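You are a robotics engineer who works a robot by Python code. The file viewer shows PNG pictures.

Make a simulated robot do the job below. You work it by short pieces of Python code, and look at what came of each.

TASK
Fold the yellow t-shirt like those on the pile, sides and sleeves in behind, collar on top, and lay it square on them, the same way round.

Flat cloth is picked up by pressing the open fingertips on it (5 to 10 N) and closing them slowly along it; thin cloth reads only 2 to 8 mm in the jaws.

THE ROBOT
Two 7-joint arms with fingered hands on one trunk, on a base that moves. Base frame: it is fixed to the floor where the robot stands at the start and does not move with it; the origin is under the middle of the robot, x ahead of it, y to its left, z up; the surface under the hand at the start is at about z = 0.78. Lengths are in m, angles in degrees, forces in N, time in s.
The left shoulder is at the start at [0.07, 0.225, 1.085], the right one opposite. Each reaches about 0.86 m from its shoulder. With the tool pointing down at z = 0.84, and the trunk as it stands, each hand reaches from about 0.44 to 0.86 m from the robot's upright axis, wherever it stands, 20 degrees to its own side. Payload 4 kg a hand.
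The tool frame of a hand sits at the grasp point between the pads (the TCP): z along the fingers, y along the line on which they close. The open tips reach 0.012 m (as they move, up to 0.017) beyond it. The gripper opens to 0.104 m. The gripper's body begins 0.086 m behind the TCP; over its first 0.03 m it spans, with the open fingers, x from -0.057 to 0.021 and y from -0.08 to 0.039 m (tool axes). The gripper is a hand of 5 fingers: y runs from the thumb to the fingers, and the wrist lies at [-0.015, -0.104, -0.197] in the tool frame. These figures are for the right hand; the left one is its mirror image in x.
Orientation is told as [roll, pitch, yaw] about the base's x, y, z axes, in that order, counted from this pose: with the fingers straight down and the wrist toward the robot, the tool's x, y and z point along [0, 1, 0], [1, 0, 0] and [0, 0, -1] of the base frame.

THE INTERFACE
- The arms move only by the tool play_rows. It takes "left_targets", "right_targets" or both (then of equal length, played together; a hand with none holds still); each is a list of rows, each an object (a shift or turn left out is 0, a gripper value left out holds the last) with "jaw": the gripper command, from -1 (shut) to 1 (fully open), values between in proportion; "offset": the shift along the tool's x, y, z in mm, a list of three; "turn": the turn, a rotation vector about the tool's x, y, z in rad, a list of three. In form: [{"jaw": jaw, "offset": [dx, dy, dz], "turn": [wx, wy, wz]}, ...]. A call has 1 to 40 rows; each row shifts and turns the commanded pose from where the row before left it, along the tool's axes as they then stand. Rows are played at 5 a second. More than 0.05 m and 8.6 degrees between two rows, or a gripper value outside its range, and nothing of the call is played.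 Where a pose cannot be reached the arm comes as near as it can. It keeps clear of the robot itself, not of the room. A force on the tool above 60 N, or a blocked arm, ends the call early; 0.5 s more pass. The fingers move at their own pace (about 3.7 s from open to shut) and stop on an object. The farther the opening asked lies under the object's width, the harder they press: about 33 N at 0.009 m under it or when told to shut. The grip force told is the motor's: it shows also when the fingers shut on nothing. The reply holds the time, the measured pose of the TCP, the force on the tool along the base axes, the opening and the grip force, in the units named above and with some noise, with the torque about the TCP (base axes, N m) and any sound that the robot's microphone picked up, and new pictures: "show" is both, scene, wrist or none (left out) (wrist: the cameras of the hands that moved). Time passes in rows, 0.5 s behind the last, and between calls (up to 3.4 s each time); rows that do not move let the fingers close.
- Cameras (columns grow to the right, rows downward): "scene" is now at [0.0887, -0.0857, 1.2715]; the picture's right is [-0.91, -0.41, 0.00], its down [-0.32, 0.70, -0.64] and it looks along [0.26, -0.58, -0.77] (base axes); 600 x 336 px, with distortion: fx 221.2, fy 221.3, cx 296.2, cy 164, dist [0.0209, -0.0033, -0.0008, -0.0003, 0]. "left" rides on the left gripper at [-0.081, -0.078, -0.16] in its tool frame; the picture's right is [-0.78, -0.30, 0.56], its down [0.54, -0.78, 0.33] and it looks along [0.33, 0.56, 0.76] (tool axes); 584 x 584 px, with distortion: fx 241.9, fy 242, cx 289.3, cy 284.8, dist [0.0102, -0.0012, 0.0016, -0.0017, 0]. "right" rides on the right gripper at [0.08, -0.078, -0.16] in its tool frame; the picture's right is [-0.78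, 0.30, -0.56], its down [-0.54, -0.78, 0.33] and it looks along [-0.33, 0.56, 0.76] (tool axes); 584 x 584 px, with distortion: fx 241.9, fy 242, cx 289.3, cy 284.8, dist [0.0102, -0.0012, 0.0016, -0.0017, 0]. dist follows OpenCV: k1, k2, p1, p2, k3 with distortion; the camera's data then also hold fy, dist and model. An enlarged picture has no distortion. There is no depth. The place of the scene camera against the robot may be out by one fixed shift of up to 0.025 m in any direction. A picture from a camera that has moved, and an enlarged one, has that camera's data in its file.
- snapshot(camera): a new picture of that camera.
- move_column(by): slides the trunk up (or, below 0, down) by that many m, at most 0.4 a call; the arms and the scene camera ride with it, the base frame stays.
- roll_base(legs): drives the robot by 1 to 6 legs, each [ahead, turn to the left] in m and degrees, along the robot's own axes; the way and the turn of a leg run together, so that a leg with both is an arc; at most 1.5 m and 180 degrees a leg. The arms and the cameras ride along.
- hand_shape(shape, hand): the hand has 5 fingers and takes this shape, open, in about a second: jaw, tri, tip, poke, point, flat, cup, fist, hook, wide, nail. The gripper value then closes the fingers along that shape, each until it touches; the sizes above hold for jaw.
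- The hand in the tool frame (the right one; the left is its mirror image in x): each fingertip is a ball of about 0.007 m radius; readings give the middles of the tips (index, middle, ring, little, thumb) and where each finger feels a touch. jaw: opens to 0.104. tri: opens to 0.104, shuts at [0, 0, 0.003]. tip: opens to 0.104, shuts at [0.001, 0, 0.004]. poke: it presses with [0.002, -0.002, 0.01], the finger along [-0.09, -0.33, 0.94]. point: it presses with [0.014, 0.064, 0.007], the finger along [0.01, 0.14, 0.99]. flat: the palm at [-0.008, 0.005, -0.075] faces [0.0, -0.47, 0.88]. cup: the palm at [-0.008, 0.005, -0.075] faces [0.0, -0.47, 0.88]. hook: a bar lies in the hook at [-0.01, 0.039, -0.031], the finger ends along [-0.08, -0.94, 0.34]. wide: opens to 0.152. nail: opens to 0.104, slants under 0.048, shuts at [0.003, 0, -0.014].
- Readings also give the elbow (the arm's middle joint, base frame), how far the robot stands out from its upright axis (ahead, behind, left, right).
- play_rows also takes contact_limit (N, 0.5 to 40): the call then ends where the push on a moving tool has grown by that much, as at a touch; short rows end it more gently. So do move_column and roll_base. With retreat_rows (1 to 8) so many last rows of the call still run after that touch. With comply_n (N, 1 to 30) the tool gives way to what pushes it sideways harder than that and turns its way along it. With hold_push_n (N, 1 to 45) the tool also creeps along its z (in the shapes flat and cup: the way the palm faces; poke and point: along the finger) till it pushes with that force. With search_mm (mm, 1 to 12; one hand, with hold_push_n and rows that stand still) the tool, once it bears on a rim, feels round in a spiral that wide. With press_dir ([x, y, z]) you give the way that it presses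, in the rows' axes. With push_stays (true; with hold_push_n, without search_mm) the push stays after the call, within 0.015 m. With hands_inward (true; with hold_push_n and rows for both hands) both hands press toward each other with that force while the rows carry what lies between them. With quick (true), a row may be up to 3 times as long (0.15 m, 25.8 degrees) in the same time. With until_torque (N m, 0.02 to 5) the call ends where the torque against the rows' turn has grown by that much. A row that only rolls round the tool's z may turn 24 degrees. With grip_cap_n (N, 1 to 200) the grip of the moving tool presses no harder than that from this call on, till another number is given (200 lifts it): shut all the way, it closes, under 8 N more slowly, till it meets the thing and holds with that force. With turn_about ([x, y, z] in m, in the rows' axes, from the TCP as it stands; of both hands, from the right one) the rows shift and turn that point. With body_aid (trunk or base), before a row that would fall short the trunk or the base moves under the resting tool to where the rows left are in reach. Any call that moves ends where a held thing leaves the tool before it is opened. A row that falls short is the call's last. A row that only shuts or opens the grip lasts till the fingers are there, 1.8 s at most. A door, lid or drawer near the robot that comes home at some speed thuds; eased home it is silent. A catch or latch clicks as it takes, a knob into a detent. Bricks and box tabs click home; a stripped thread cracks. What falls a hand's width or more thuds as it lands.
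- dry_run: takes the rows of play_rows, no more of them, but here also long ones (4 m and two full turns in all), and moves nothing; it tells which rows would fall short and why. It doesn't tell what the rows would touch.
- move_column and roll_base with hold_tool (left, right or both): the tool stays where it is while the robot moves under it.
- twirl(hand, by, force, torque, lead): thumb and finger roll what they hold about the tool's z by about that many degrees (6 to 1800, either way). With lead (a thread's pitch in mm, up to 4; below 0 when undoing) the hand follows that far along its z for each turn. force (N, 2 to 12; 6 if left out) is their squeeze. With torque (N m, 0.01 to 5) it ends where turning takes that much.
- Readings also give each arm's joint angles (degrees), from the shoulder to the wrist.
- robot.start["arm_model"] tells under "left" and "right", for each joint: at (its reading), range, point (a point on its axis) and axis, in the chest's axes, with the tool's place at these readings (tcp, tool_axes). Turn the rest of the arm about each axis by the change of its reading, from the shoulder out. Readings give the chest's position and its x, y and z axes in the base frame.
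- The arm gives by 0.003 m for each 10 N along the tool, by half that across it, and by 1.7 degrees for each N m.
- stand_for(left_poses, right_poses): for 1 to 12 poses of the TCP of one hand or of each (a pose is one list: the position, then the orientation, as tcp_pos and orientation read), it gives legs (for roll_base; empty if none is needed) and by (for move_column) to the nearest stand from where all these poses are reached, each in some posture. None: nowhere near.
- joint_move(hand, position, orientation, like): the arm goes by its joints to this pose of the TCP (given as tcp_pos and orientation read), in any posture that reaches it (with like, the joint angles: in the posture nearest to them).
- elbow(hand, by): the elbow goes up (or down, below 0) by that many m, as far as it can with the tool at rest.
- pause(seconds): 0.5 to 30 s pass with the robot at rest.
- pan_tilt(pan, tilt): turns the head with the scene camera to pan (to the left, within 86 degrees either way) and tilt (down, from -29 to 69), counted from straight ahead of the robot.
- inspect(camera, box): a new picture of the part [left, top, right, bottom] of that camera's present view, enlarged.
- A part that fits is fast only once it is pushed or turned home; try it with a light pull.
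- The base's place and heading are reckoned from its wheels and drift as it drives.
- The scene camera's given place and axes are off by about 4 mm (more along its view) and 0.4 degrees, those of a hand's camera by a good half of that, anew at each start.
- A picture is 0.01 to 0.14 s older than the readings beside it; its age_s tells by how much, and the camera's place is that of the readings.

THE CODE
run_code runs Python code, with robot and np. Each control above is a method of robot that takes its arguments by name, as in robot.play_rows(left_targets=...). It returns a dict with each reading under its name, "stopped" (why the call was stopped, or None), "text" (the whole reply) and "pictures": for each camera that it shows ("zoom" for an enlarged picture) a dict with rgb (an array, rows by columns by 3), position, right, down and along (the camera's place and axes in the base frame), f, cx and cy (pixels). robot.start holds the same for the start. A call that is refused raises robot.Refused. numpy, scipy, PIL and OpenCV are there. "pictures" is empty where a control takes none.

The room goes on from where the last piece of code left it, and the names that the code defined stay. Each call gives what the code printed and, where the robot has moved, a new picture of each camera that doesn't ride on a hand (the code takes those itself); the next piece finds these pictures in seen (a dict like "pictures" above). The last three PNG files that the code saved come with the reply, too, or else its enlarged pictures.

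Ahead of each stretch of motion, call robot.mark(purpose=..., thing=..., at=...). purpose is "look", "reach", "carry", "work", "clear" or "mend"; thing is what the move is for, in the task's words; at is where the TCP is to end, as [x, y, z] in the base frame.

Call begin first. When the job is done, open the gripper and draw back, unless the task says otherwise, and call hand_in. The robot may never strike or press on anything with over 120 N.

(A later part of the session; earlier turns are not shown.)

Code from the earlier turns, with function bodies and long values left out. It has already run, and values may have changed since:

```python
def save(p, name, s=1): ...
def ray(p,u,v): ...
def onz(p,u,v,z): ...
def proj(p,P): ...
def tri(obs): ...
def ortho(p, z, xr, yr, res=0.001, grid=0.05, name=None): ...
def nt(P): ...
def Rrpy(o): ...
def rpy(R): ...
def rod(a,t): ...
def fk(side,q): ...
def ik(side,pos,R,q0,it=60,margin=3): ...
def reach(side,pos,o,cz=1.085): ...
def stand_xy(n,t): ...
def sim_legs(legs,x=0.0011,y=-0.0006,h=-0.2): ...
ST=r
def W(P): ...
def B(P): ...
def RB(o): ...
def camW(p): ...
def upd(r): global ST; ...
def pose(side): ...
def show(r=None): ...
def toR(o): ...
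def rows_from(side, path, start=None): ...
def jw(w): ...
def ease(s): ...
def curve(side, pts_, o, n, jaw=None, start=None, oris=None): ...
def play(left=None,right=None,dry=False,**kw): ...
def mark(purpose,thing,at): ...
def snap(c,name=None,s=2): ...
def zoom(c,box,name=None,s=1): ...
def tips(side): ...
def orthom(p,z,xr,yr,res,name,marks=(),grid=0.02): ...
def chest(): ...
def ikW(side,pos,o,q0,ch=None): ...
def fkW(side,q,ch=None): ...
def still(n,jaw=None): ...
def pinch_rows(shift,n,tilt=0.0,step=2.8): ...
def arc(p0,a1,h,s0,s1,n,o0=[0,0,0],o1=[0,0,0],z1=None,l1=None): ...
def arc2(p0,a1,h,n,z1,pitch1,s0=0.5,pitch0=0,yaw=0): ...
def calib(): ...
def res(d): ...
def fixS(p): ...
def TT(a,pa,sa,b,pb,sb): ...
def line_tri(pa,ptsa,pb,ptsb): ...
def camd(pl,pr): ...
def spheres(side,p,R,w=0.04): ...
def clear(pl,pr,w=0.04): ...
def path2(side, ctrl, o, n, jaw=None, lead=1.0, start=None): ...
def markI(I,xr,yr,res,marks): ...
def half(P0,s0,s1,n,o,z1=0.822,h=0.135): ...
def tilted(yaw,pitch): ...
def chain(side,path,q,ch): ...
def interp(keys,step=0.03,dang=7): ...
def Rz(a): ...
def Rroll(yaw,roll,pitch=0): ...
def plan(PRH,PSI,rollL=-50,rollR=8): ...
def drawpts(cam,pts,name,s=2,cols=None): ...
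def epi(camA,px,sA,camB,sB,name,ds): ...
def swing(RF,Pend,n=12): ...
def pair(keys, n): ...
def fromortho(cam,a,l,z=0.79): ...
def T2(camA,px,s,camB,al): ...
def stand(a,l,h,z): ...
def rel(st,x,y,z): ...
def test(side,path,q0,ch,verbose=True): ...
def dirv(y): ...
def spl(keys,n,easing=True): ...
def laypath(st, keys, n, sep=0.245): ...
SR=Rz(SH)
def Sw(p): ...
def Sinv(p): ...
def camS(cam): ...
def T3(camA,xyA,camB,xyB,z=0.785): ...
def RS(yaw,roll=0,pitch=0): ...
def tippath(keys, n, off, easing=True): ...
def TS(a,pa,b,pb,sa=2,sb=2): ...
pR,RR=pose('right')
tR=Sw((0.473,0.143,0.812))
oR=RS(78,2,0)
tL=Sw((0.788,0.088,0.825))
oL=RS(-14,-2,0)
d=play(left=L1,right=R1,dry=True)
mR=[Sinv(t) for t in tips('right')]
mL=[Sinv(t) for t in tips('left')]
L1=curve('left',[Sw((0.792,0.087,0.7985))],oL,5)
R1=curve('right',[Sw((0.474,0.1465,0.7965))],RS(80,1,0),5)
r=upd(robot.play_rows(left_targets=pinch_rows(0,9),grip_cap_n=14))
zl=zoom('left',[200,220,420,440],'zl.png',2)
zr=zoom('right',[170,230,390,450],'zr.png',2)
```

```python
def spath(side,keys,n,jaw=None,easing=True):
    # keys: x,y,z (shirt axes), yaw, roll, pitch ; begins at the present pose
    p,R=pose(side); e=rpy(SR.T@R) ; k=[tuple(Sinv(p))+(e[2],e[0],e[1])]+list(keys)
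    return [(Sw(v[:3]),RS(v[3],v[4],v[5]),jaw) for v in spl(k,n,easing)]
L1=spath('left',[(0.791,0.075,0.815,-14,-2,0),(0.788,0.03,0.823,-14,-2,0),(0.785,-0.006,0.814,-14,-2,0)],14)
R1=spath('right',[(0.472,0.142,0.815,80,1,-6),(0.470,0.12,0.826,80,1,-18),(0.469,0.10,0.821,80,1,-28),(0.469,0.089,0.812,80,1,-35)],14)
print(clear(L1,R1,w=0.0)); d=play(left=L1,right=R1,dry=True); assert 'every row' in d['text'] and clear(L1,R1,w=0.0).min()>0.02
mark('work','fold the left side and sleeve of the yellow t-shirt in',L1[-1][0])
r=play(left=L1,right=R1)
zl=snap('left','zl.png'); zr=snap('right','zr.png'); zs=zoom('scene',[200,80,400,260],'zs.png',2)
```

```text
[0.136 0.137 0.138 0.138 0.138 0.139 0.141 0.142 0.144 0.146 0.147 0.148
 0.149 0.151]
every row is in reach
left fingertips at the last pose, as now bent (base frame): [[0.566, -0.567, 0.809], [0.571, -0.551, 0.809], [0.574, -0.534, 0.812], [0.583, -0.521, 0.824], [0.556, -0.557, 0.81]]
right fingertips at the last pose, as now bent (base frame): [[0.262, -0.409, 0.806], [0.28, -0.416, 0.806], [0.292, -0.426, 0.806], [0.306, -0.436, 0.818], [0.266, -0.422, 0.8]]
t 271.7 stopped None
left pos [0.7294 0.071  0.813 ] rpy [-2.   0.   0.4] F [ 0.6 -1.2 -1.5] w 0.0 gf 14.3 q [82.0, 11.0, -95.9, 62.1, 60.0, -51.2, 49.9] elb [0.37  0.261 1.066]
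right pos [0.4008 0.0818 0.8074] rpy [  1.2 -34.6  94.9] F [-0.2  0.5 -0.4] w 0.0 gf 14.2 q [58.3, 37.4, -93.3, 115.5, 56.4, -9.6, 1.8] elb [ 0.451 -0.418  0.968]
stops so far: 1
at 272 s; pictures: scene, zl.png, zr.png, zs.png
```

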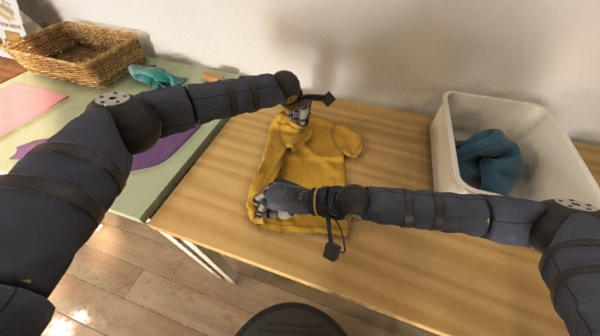

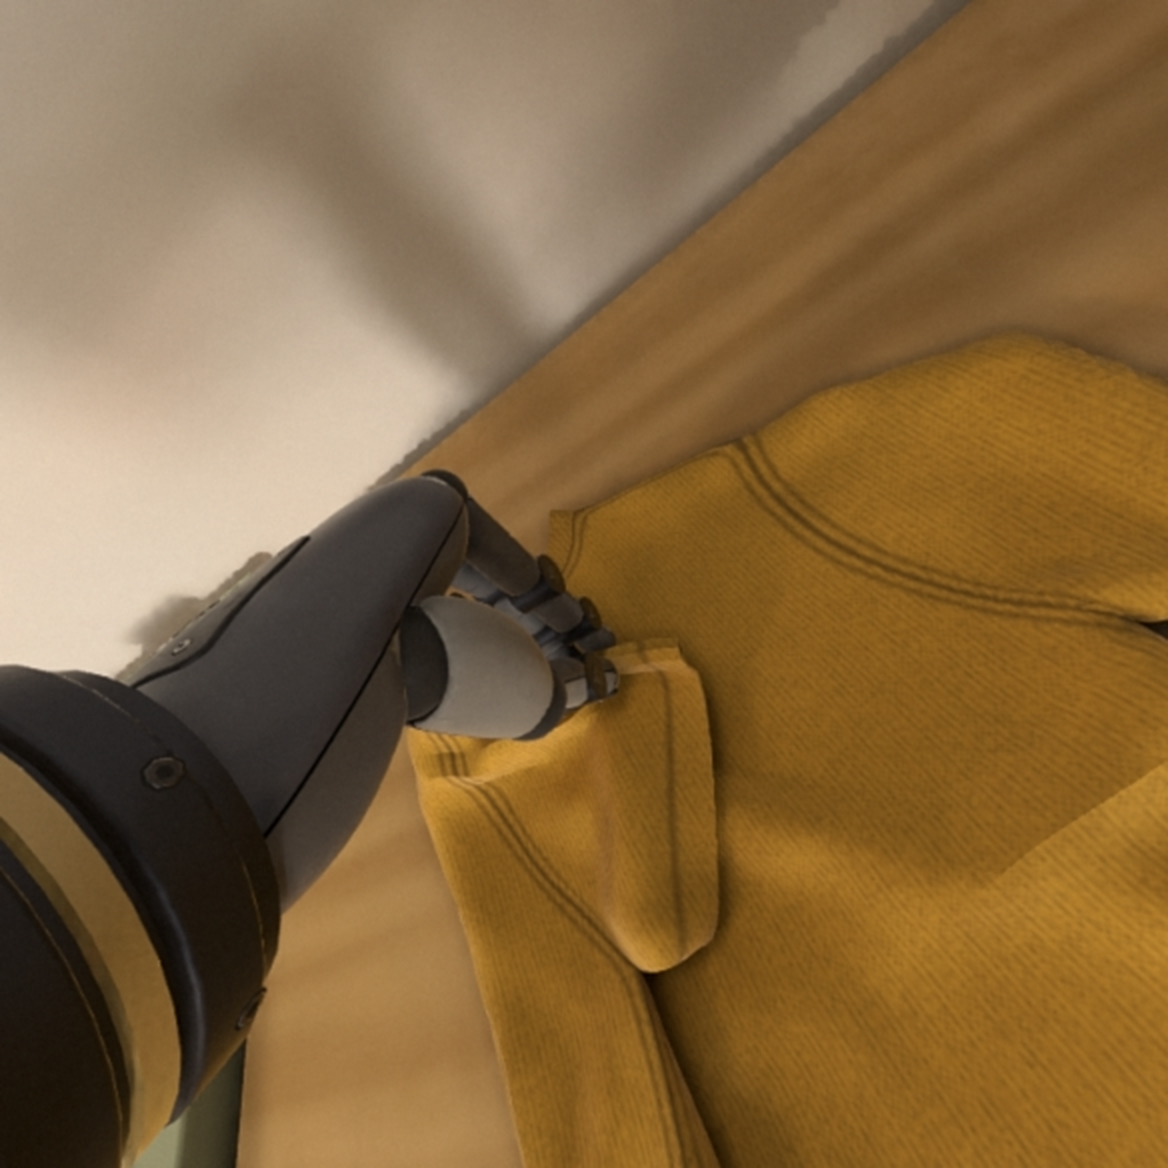

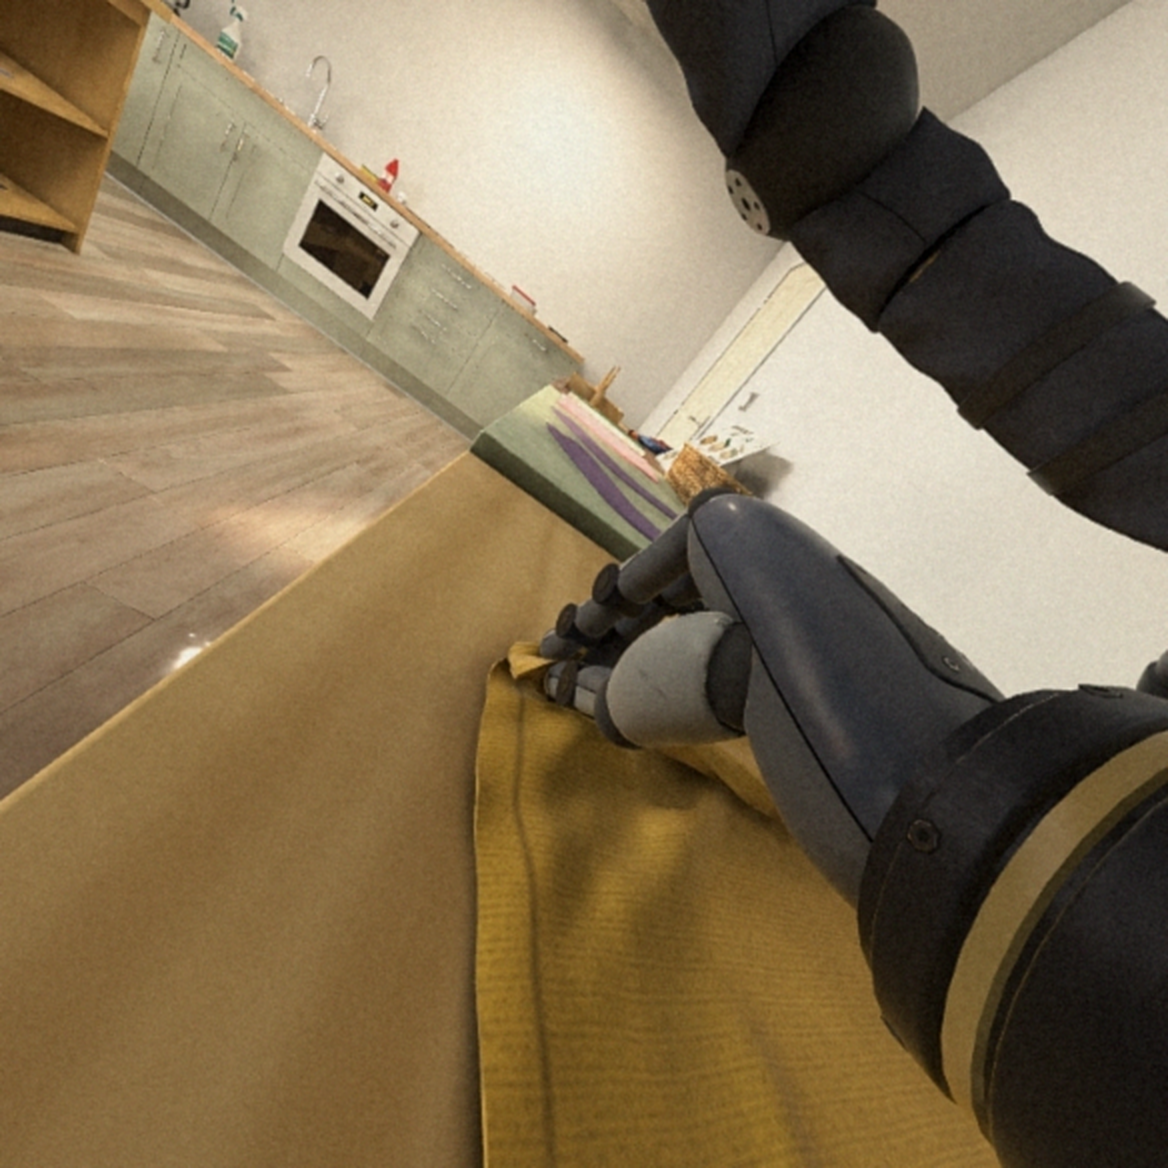

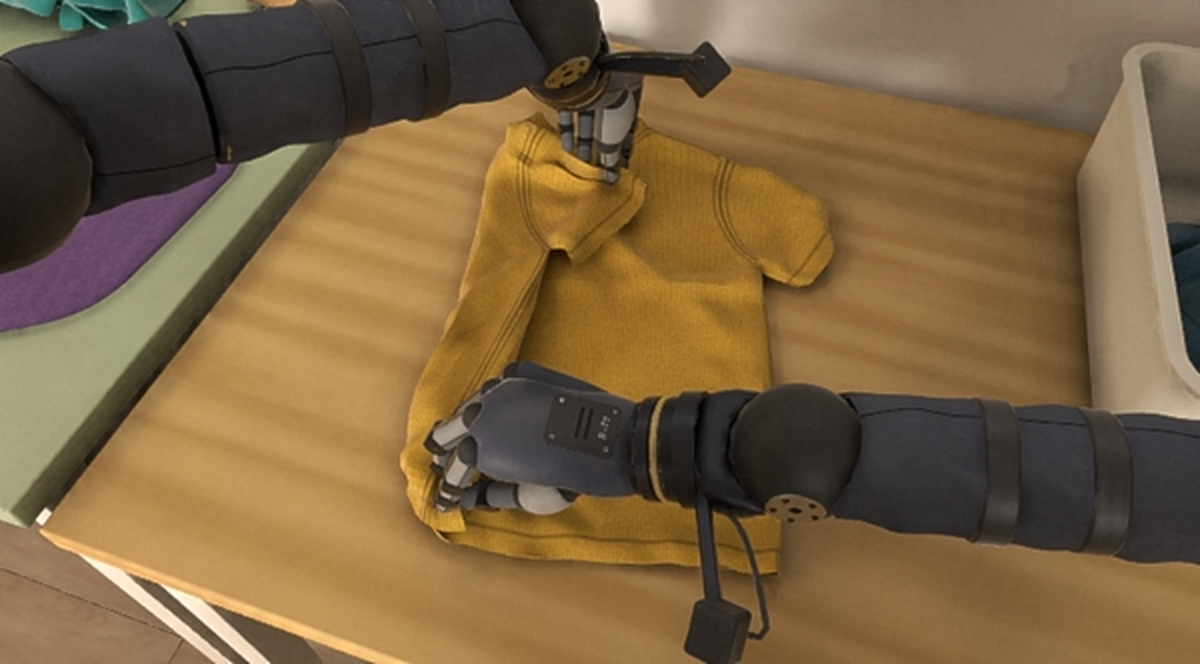

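```python
ortho(camS(fixS(zs)),0.787,(0.40,0.92),(-0.26,0.22),res=0.00045,grid=0.02,name='os.png')
z=zoom('scene',[255,190,305,235],'zs2.png',2); z=zoom('right',[220,290,400,470],'zr.png',2)
```

```text
at 272 s; pictures: os.png, zs2.png, zr.png
```

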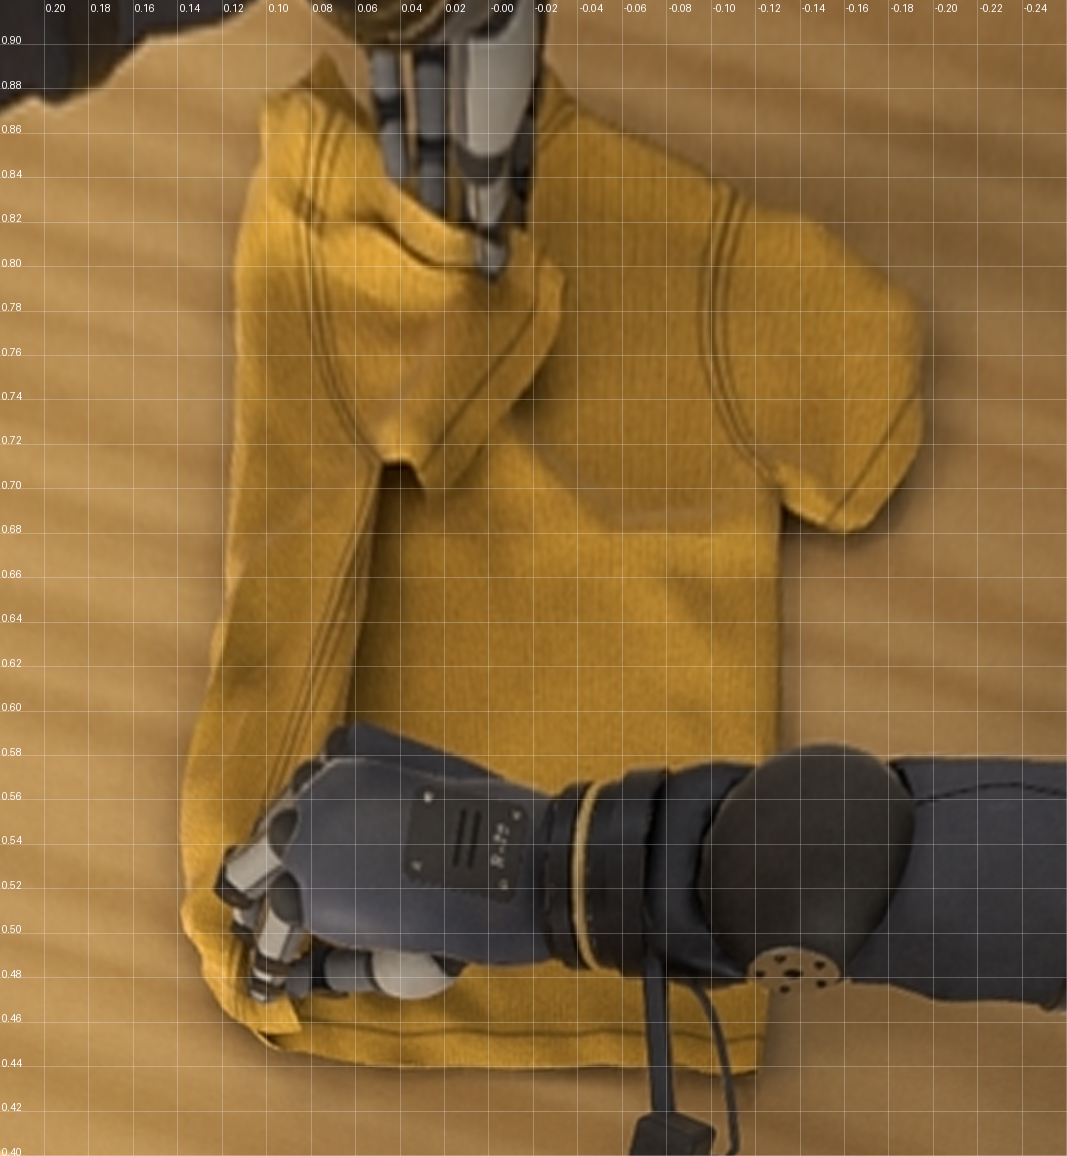

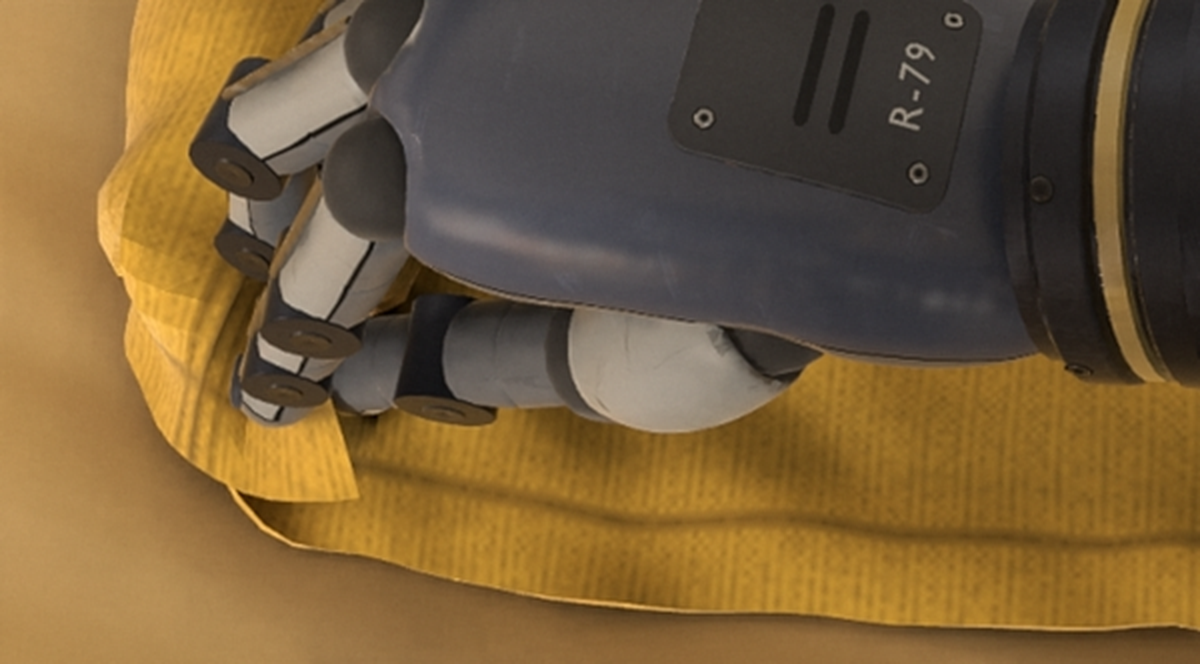

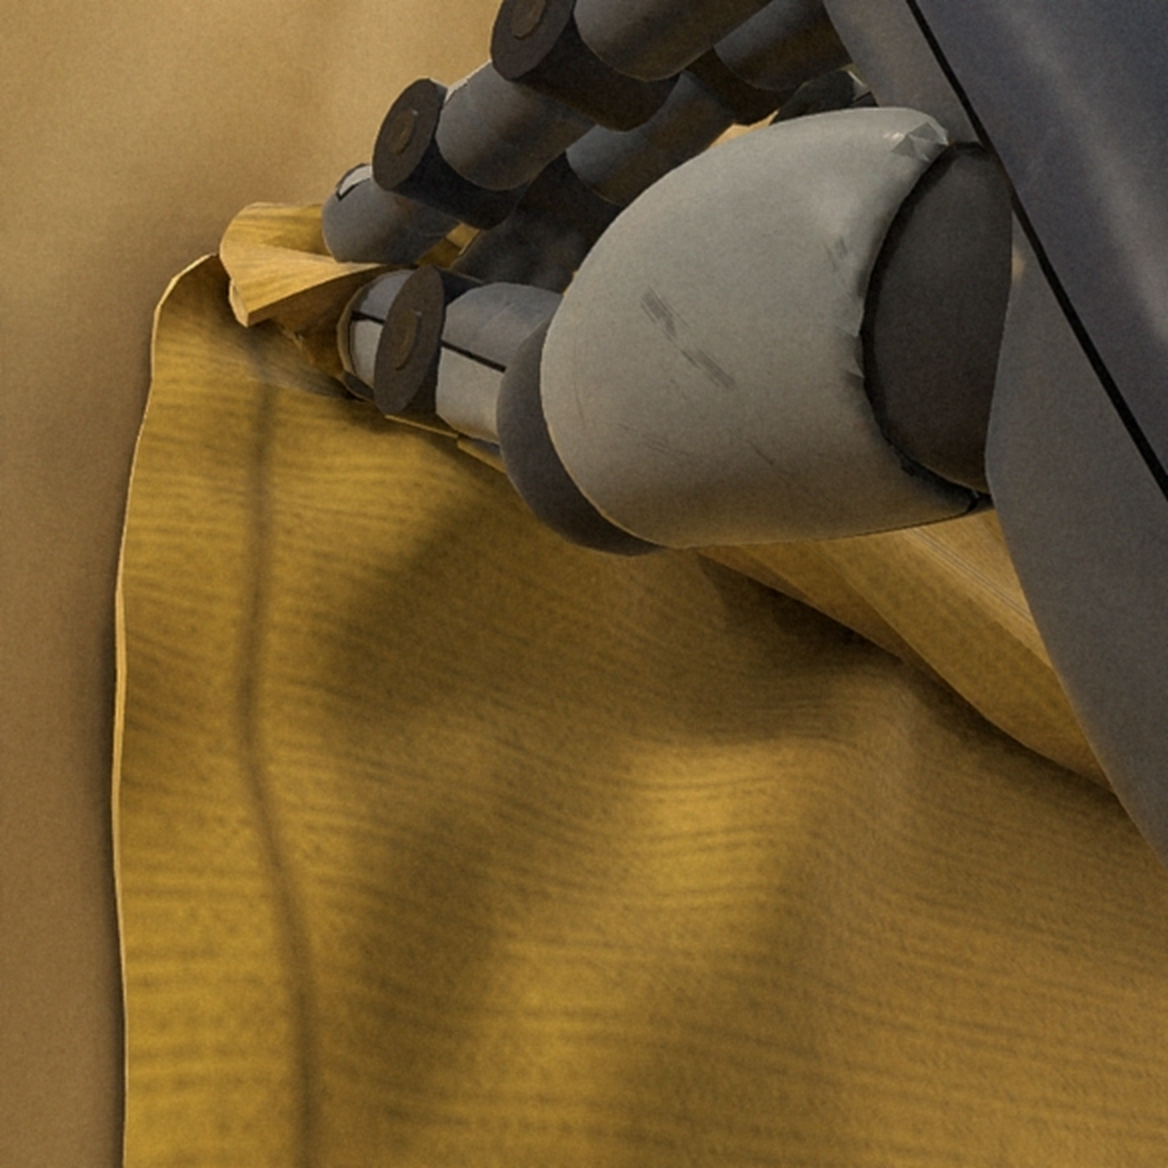

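```python
R1=spath('right',[(0.468,0.078,0.811,80,1,-35),(0.467,0.067,0.811,80,1,-35)],5)
r=play(right=R1)
zs=zoom('scene',[220,110,380,250],None)
ortho(camS(fixS(zs)),0.787,(0.40,0.76),(-0.16,0.2),res=0.00035,grid=0.02,name='os.png')
z=zoom('scene',[255,175,315,235],'zs2.png',2); z=zoom('right',[220,290,400,470],'zr.png',2)
```

```text
t 273.0 stopped None
left pos [0.7295 0.0709 0.8138] rpy [-2.   0.   0.5] F [ 0.6 -1.4 -1.4] w 0.0 gf 14.1 q [82.1, 11.0, -95.9, 62.1, 60.1, -51.2, 49.9] elb [0.37  0.261 1.066]
right pos [0.4029 0.0611 0.8111] rpy [  0.7 -35.2  94.7] F [ 0.4 -0.2 -0.2] w 0.0 gf 14.0 q [59.4, 41.4, -95.0, 118.0, 57.0, -7.3, 0.9] elb [ 0.447 -0.439  0.979]
stops so far: 1
at 273 s; pictures: scene, os.png, zs2.png, zr.png
```

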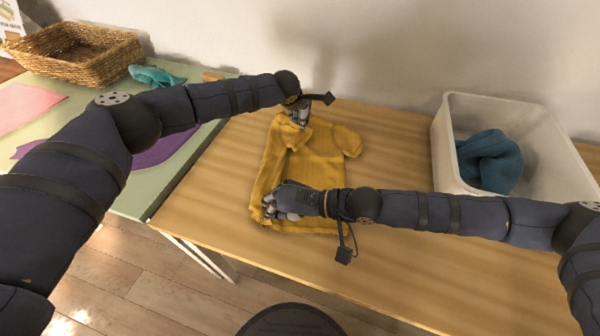

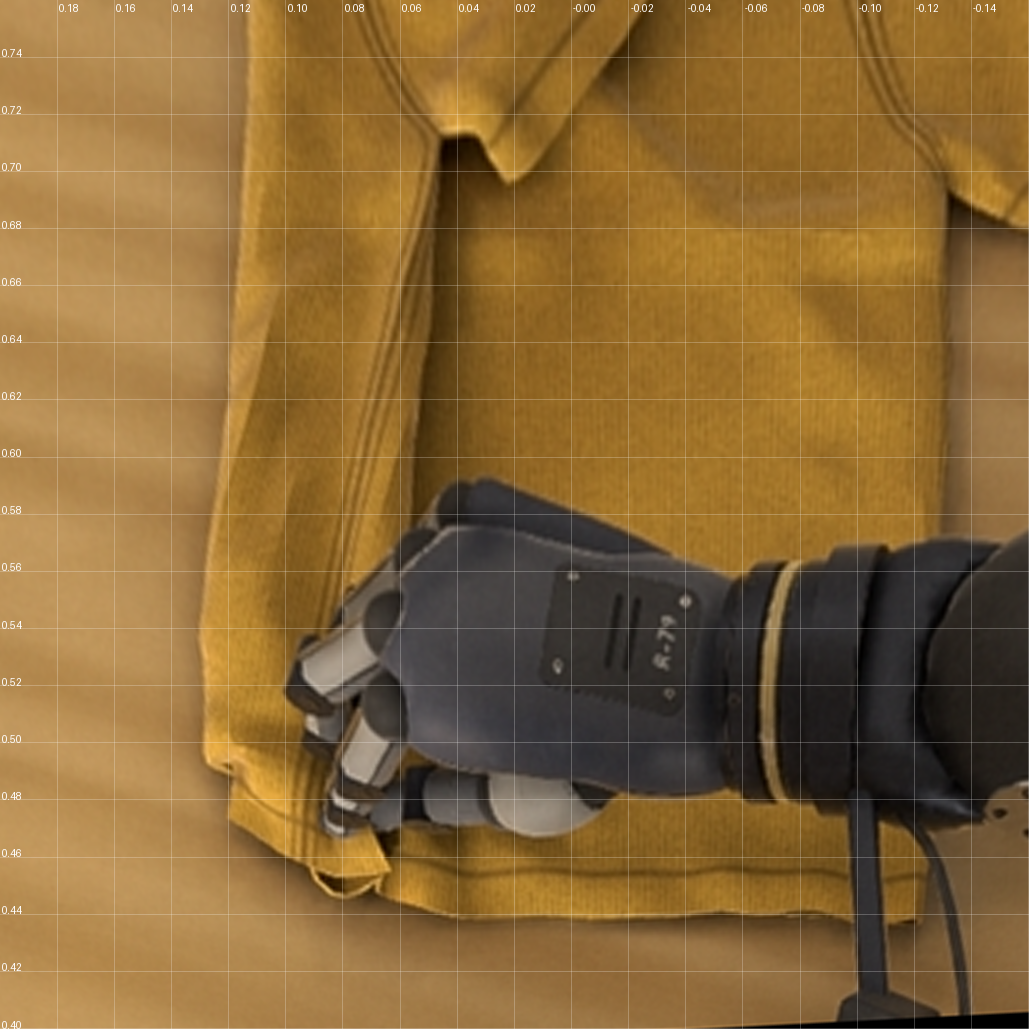

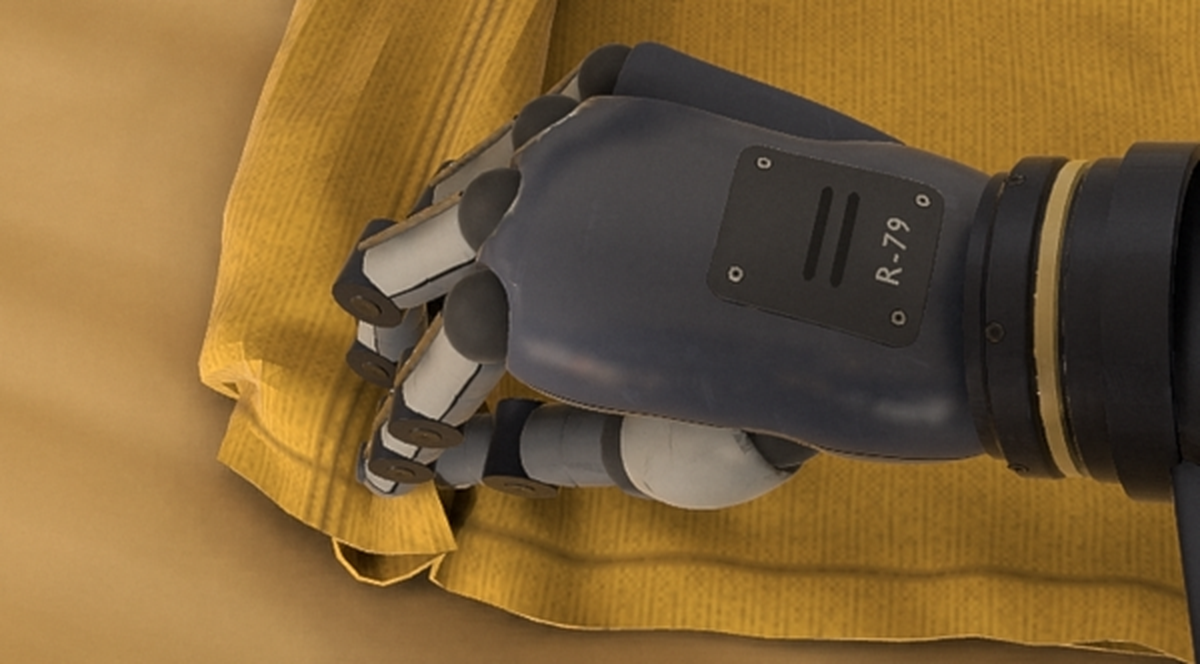

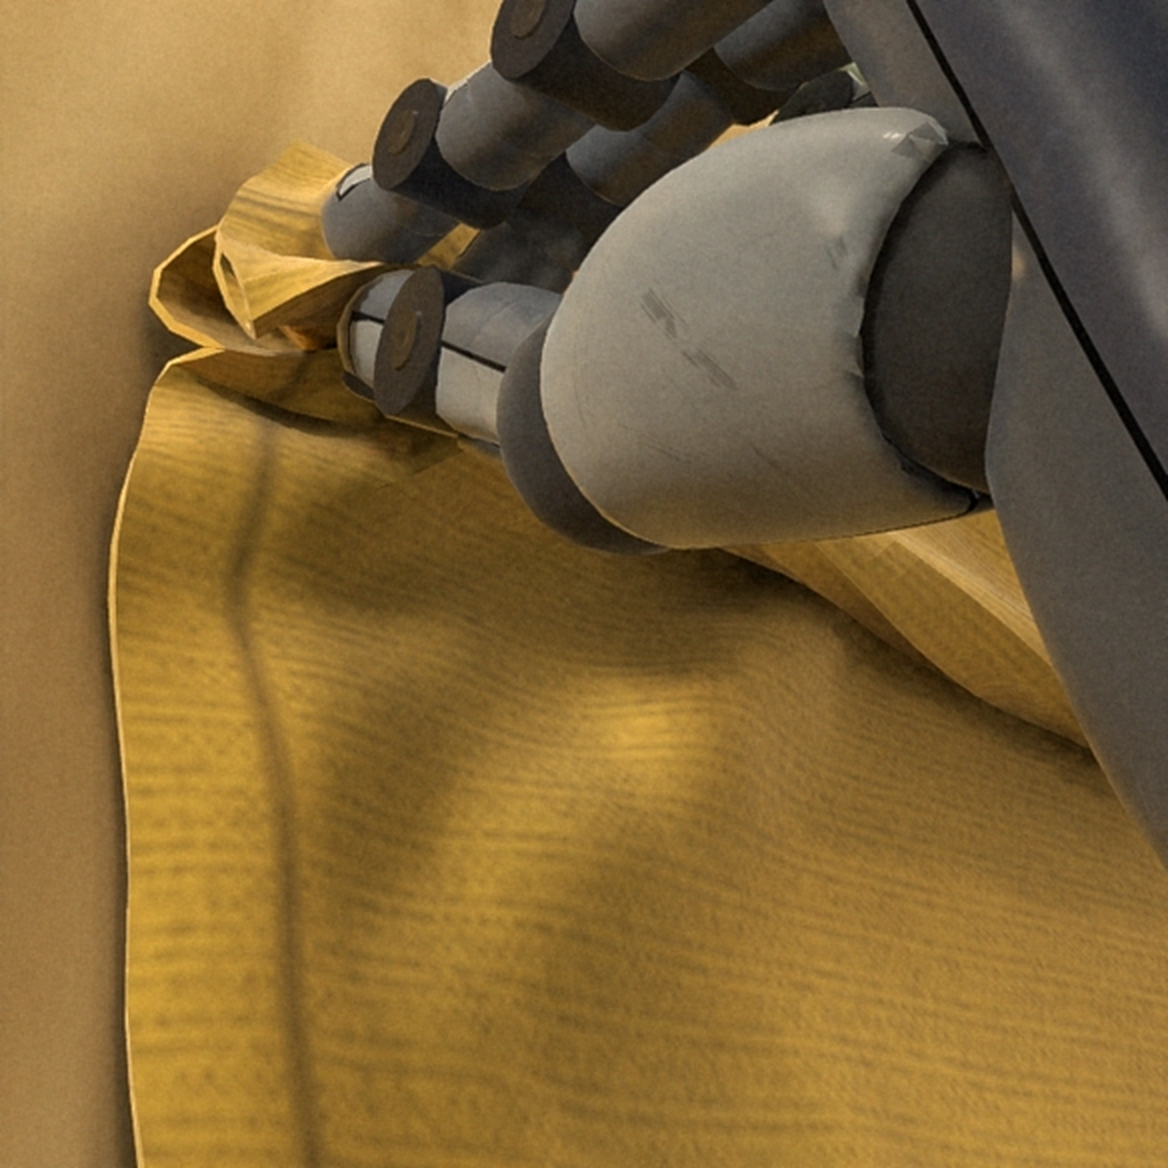

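```python
def Sp(side): return Sinv(pose(side)[0])
mark('clear','left side of the yellow t-shirt',Sw((0.47,0.0,0.88)))
La=spath('left',[(0.785,-0.008,0.806,-14,-2,0)],5,jw(0.028))
Ra=spath('right',[(0.466,0.062,0.810,80,1,-33)],5,jw(0.024))
r=play(left=La,right=Ra)
tR=Sw((0.757,-0.178,0.825)); oR=RS(72,1,0)
tL=Sw((0.458,-0.106,0.812)); oL=RS(-80,-1,0)
n=30
Rb=spath('right',[(0.466,0.035,0.812,80,1,-30),(0.47,0.0,0.835,78,1,-25),(0.50,-0.09,0.88,72,1,-12),(0.62,-0.165,0.895,70,1,-4),(0.73,-0.18,0.875,72,1,0),(0.757,-0.178,0.825,72,1,0)],n,jw(0.03))
Lb=spath('left',[(0.783,-0.004,0.85,-14,-2,0),(0.74,0.07,0.90,-20,-2,0),(0.62,0.14,0.91,-40,-2,0),(0.50,0.10,0.90,-62,-1,0),(0.46,-0.03,0.885,-76,-1,0),(0.458,-0.10,0.85,-80,-1,0),(0.458,-0.106,0.812,-80,-1,0)],n,jw(0.027))
print(clear(Lb,Rb,w=0.03)); d=play(left=Lb,right=Rb,dry=True); assert 'every row' in d['text'] and clear(Lb,Rb,w=0.03).min()>0.02
mark('reach','right sleeve and hem corner of the yellow t-shirt',tR)
r=play(left=Lb,right=Rb)
zl=snap('left','zl.png'); zr=snap('right','zr.png'); zs=zoom('scene',[220,90,400,250],'zs.png',2)
```

```text
t 274.5 stopped None
left pos [0.7299 0.0685 0.8059] rpy [-2.   0.   0.5] F [-0.6 -1.4  0. ] w 0.0274 gf 0.0 q [81.3, 10.4, -96.0, 61.3, 59.4, -50.7, 50.1] elb [0.371 0.258 1.062]
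right pos [0.4036 0.0563 0.8099] rpy [  1.2 -32.9  94.4] F [-0.9 -0.6 -1.3] w 0.0253 gf 0.1 q [60.6, 41.7, -95.3, 118.7, 57.8, -9.8, 1.7] elb [ 0.45  -0.44   0.985]
stops so far: 1
[0.156 0.164 0.172 0.177 0.173 0.164 0.158 0.155 0.155 0.164 0.182 0.199
 0.21  0.205 0.195 0.193 0.199 0.207 0.204 0.198 0.195 0.198 0.193 0.181
 0.171 0.166 0.165 0.166 0.169 0.171]
every row is in reach
left fingertips at the last pose, as now bent (base frame): [[0.219, -0.628, 0.808], [0.236, -0.628, 0.808], [0.252, -0.628, 0.811], [0.269, -0.631, 0.823], [0.225, -0.585, 0.809]]
right fingertips at the last pose, as now bent (base frame): [[0.512, -0.707, 0.821], [0.528, -0.713, 0.821], [0.543, -0.721, 0.825], [0.556, -0.727, 0.838], [0.5, -0.744, 0.822]]
t 281.0 stopped None
left pos [ 0.4377 -0.1077  0.8117] rpy [ -1.2   0.2 -65.7] F [-1.1 -0.5 -1. ] w 0.0267 gf 0.1 q [79.5, 17.9, -98.6, 112.8, 64.3, -47.9, 21.9] elb [0.351 0.296 1.051]
right pos [ 0.7459 -0.103   0.8254] rpy [ 0.9  0.1 86.6] F [ 0.5 -1.3 -1.1] w 0.0301 gf 0.0 q [83.4, 31.0, -95.1, 52.6, 123.7, -59.4, -61.9] elb [ 0.5   -0.373  1.077]
stops so far: 1
at 281 s; pictures: scene, zl.png, zr.png, zs.png
```

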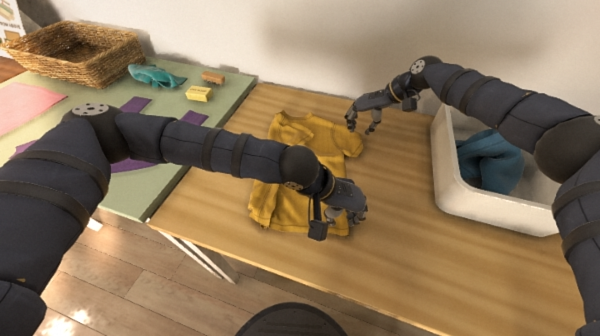

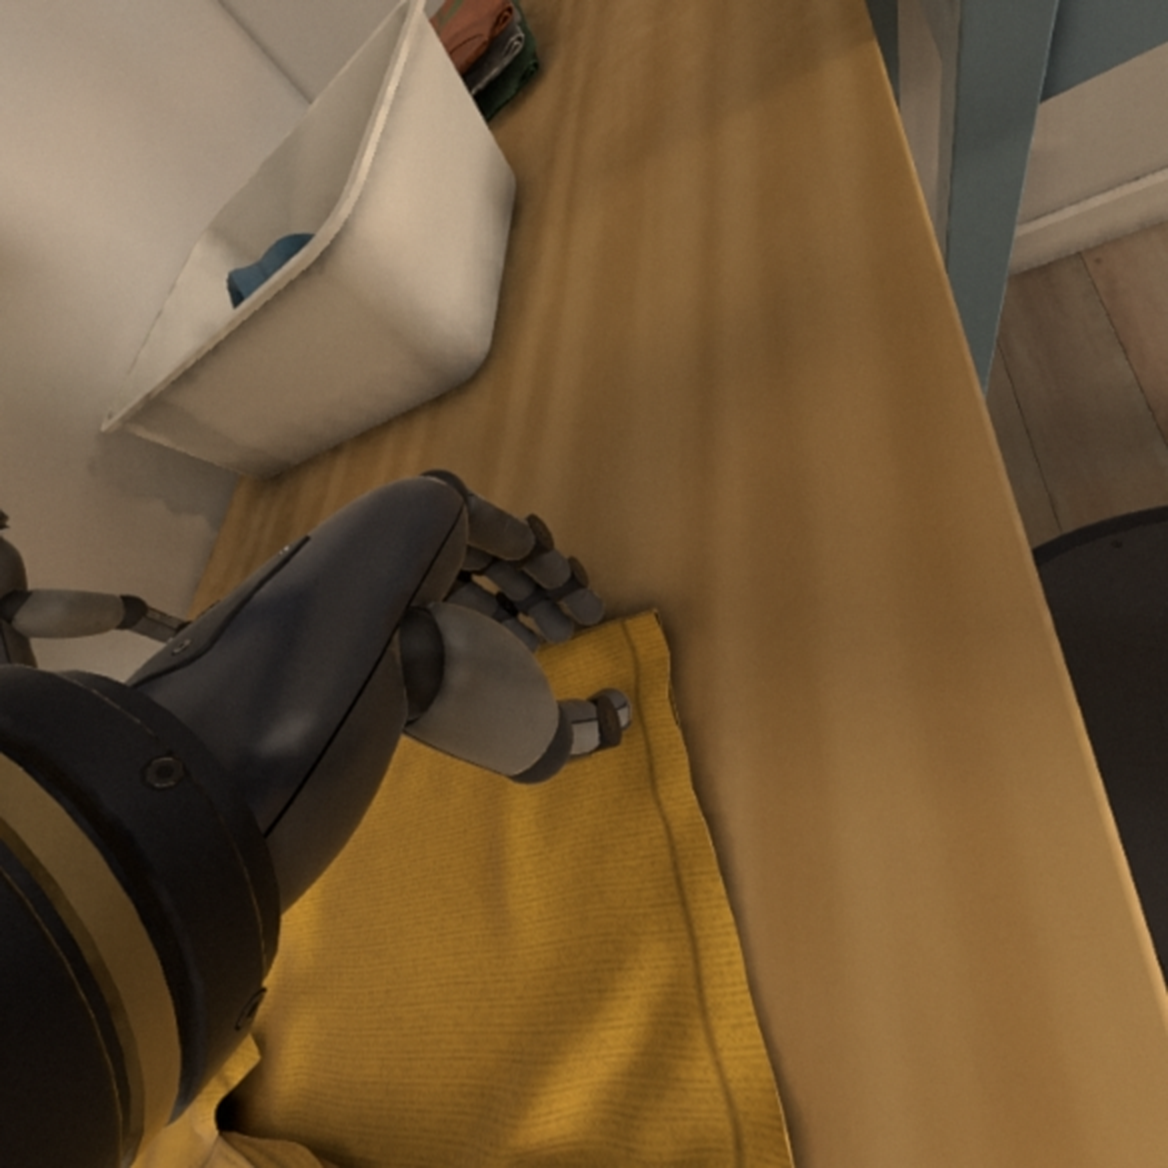

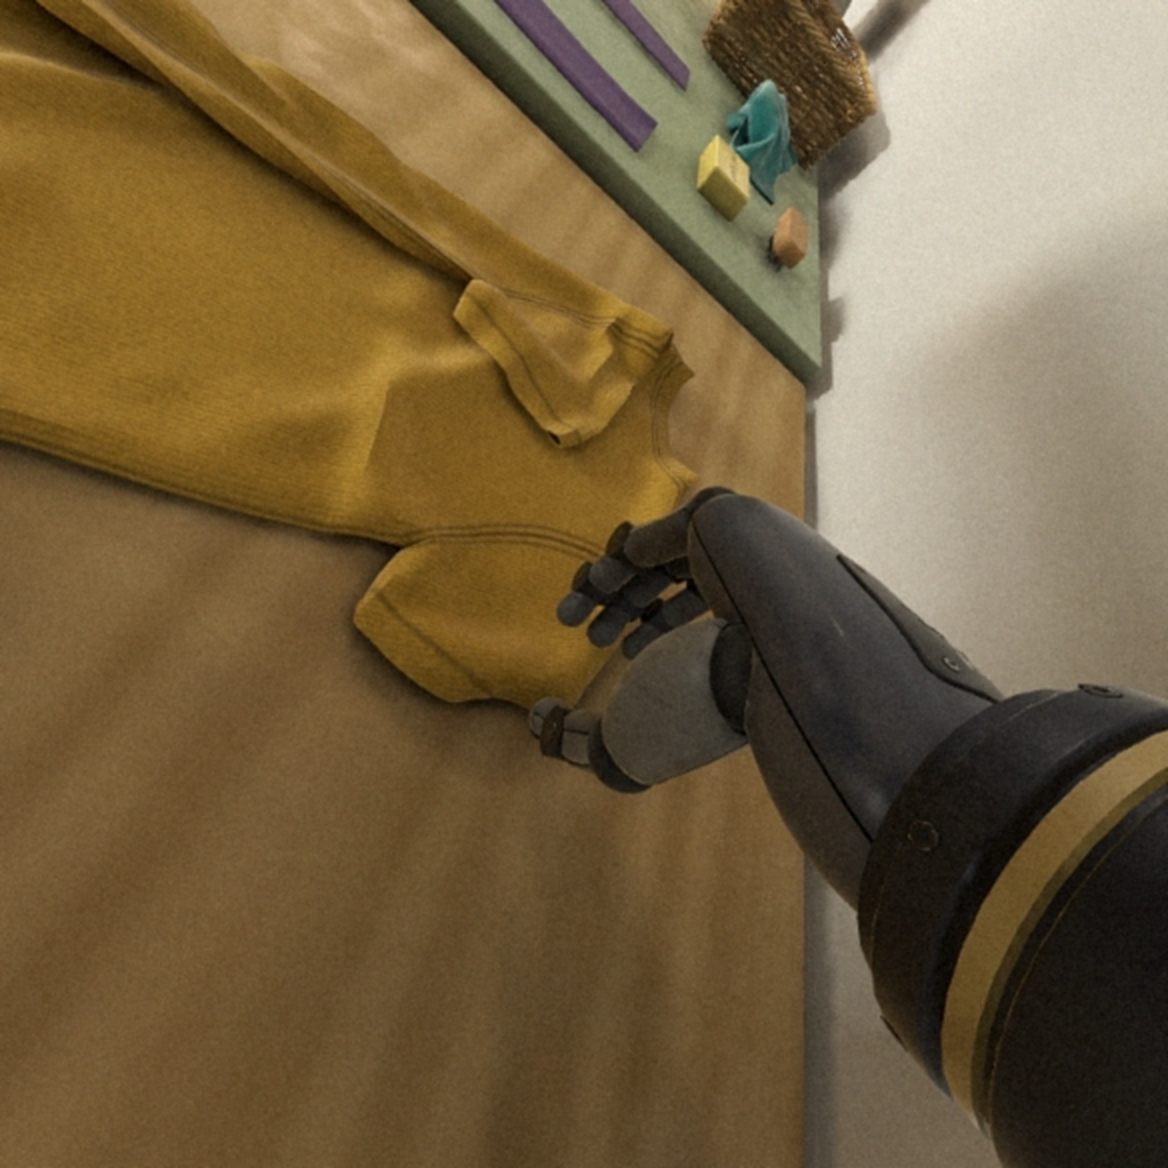

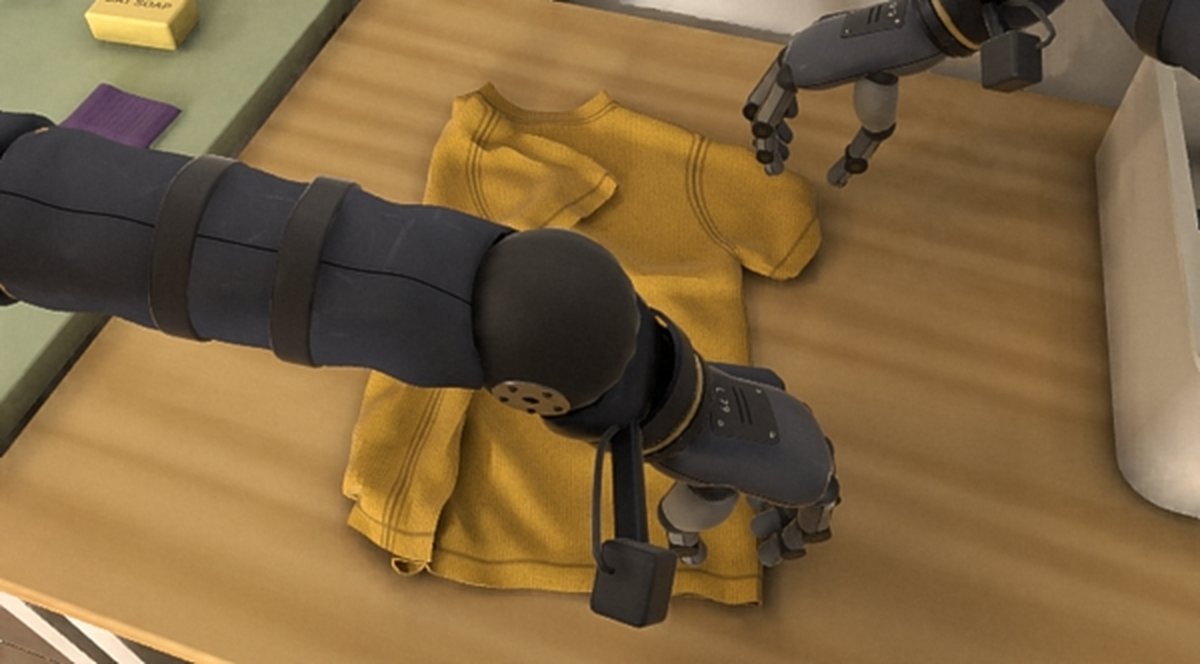

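```python
zl=zoom('left',[220,240,400,420],None); zr=zoom('right',[160,240,340,420],'zr.png',2)
mR=[Sinv(t) for t in tips('right')]; mL=[Sinv(t) for t in tips('left')]
print(np.round(mR,3),np.round(mL,3))
orthom(camS(zr),0.788,(0.66,0.84),(-0.24,-0.08),0.0002,'or.png',marks=mR)
orthom(camS(zl),0.783,(0.41,0.53),(-0.16,-0.04),0.0002,'ol.png',marks=mL)
```

```text
[[ 0.758 -0.156  0.82 ]
 [ 0.775 -0.16   0.821]
 [ 0.792 -0.164  0.824]
 [ 0.806 -0.168  0.837]
 [ 0.751 -0.2    0.823]] [[ 0.455 -0.126  0.808]
 [ 0.472 -0.122  0.808]
 [ 0.488 -0.121  0.811]
 [ 0.505 -0.121  0.823]
 [ 0.454 -0.083  0.809]]
at 281 s; pictures: zr.png, or.png, ol.png
```

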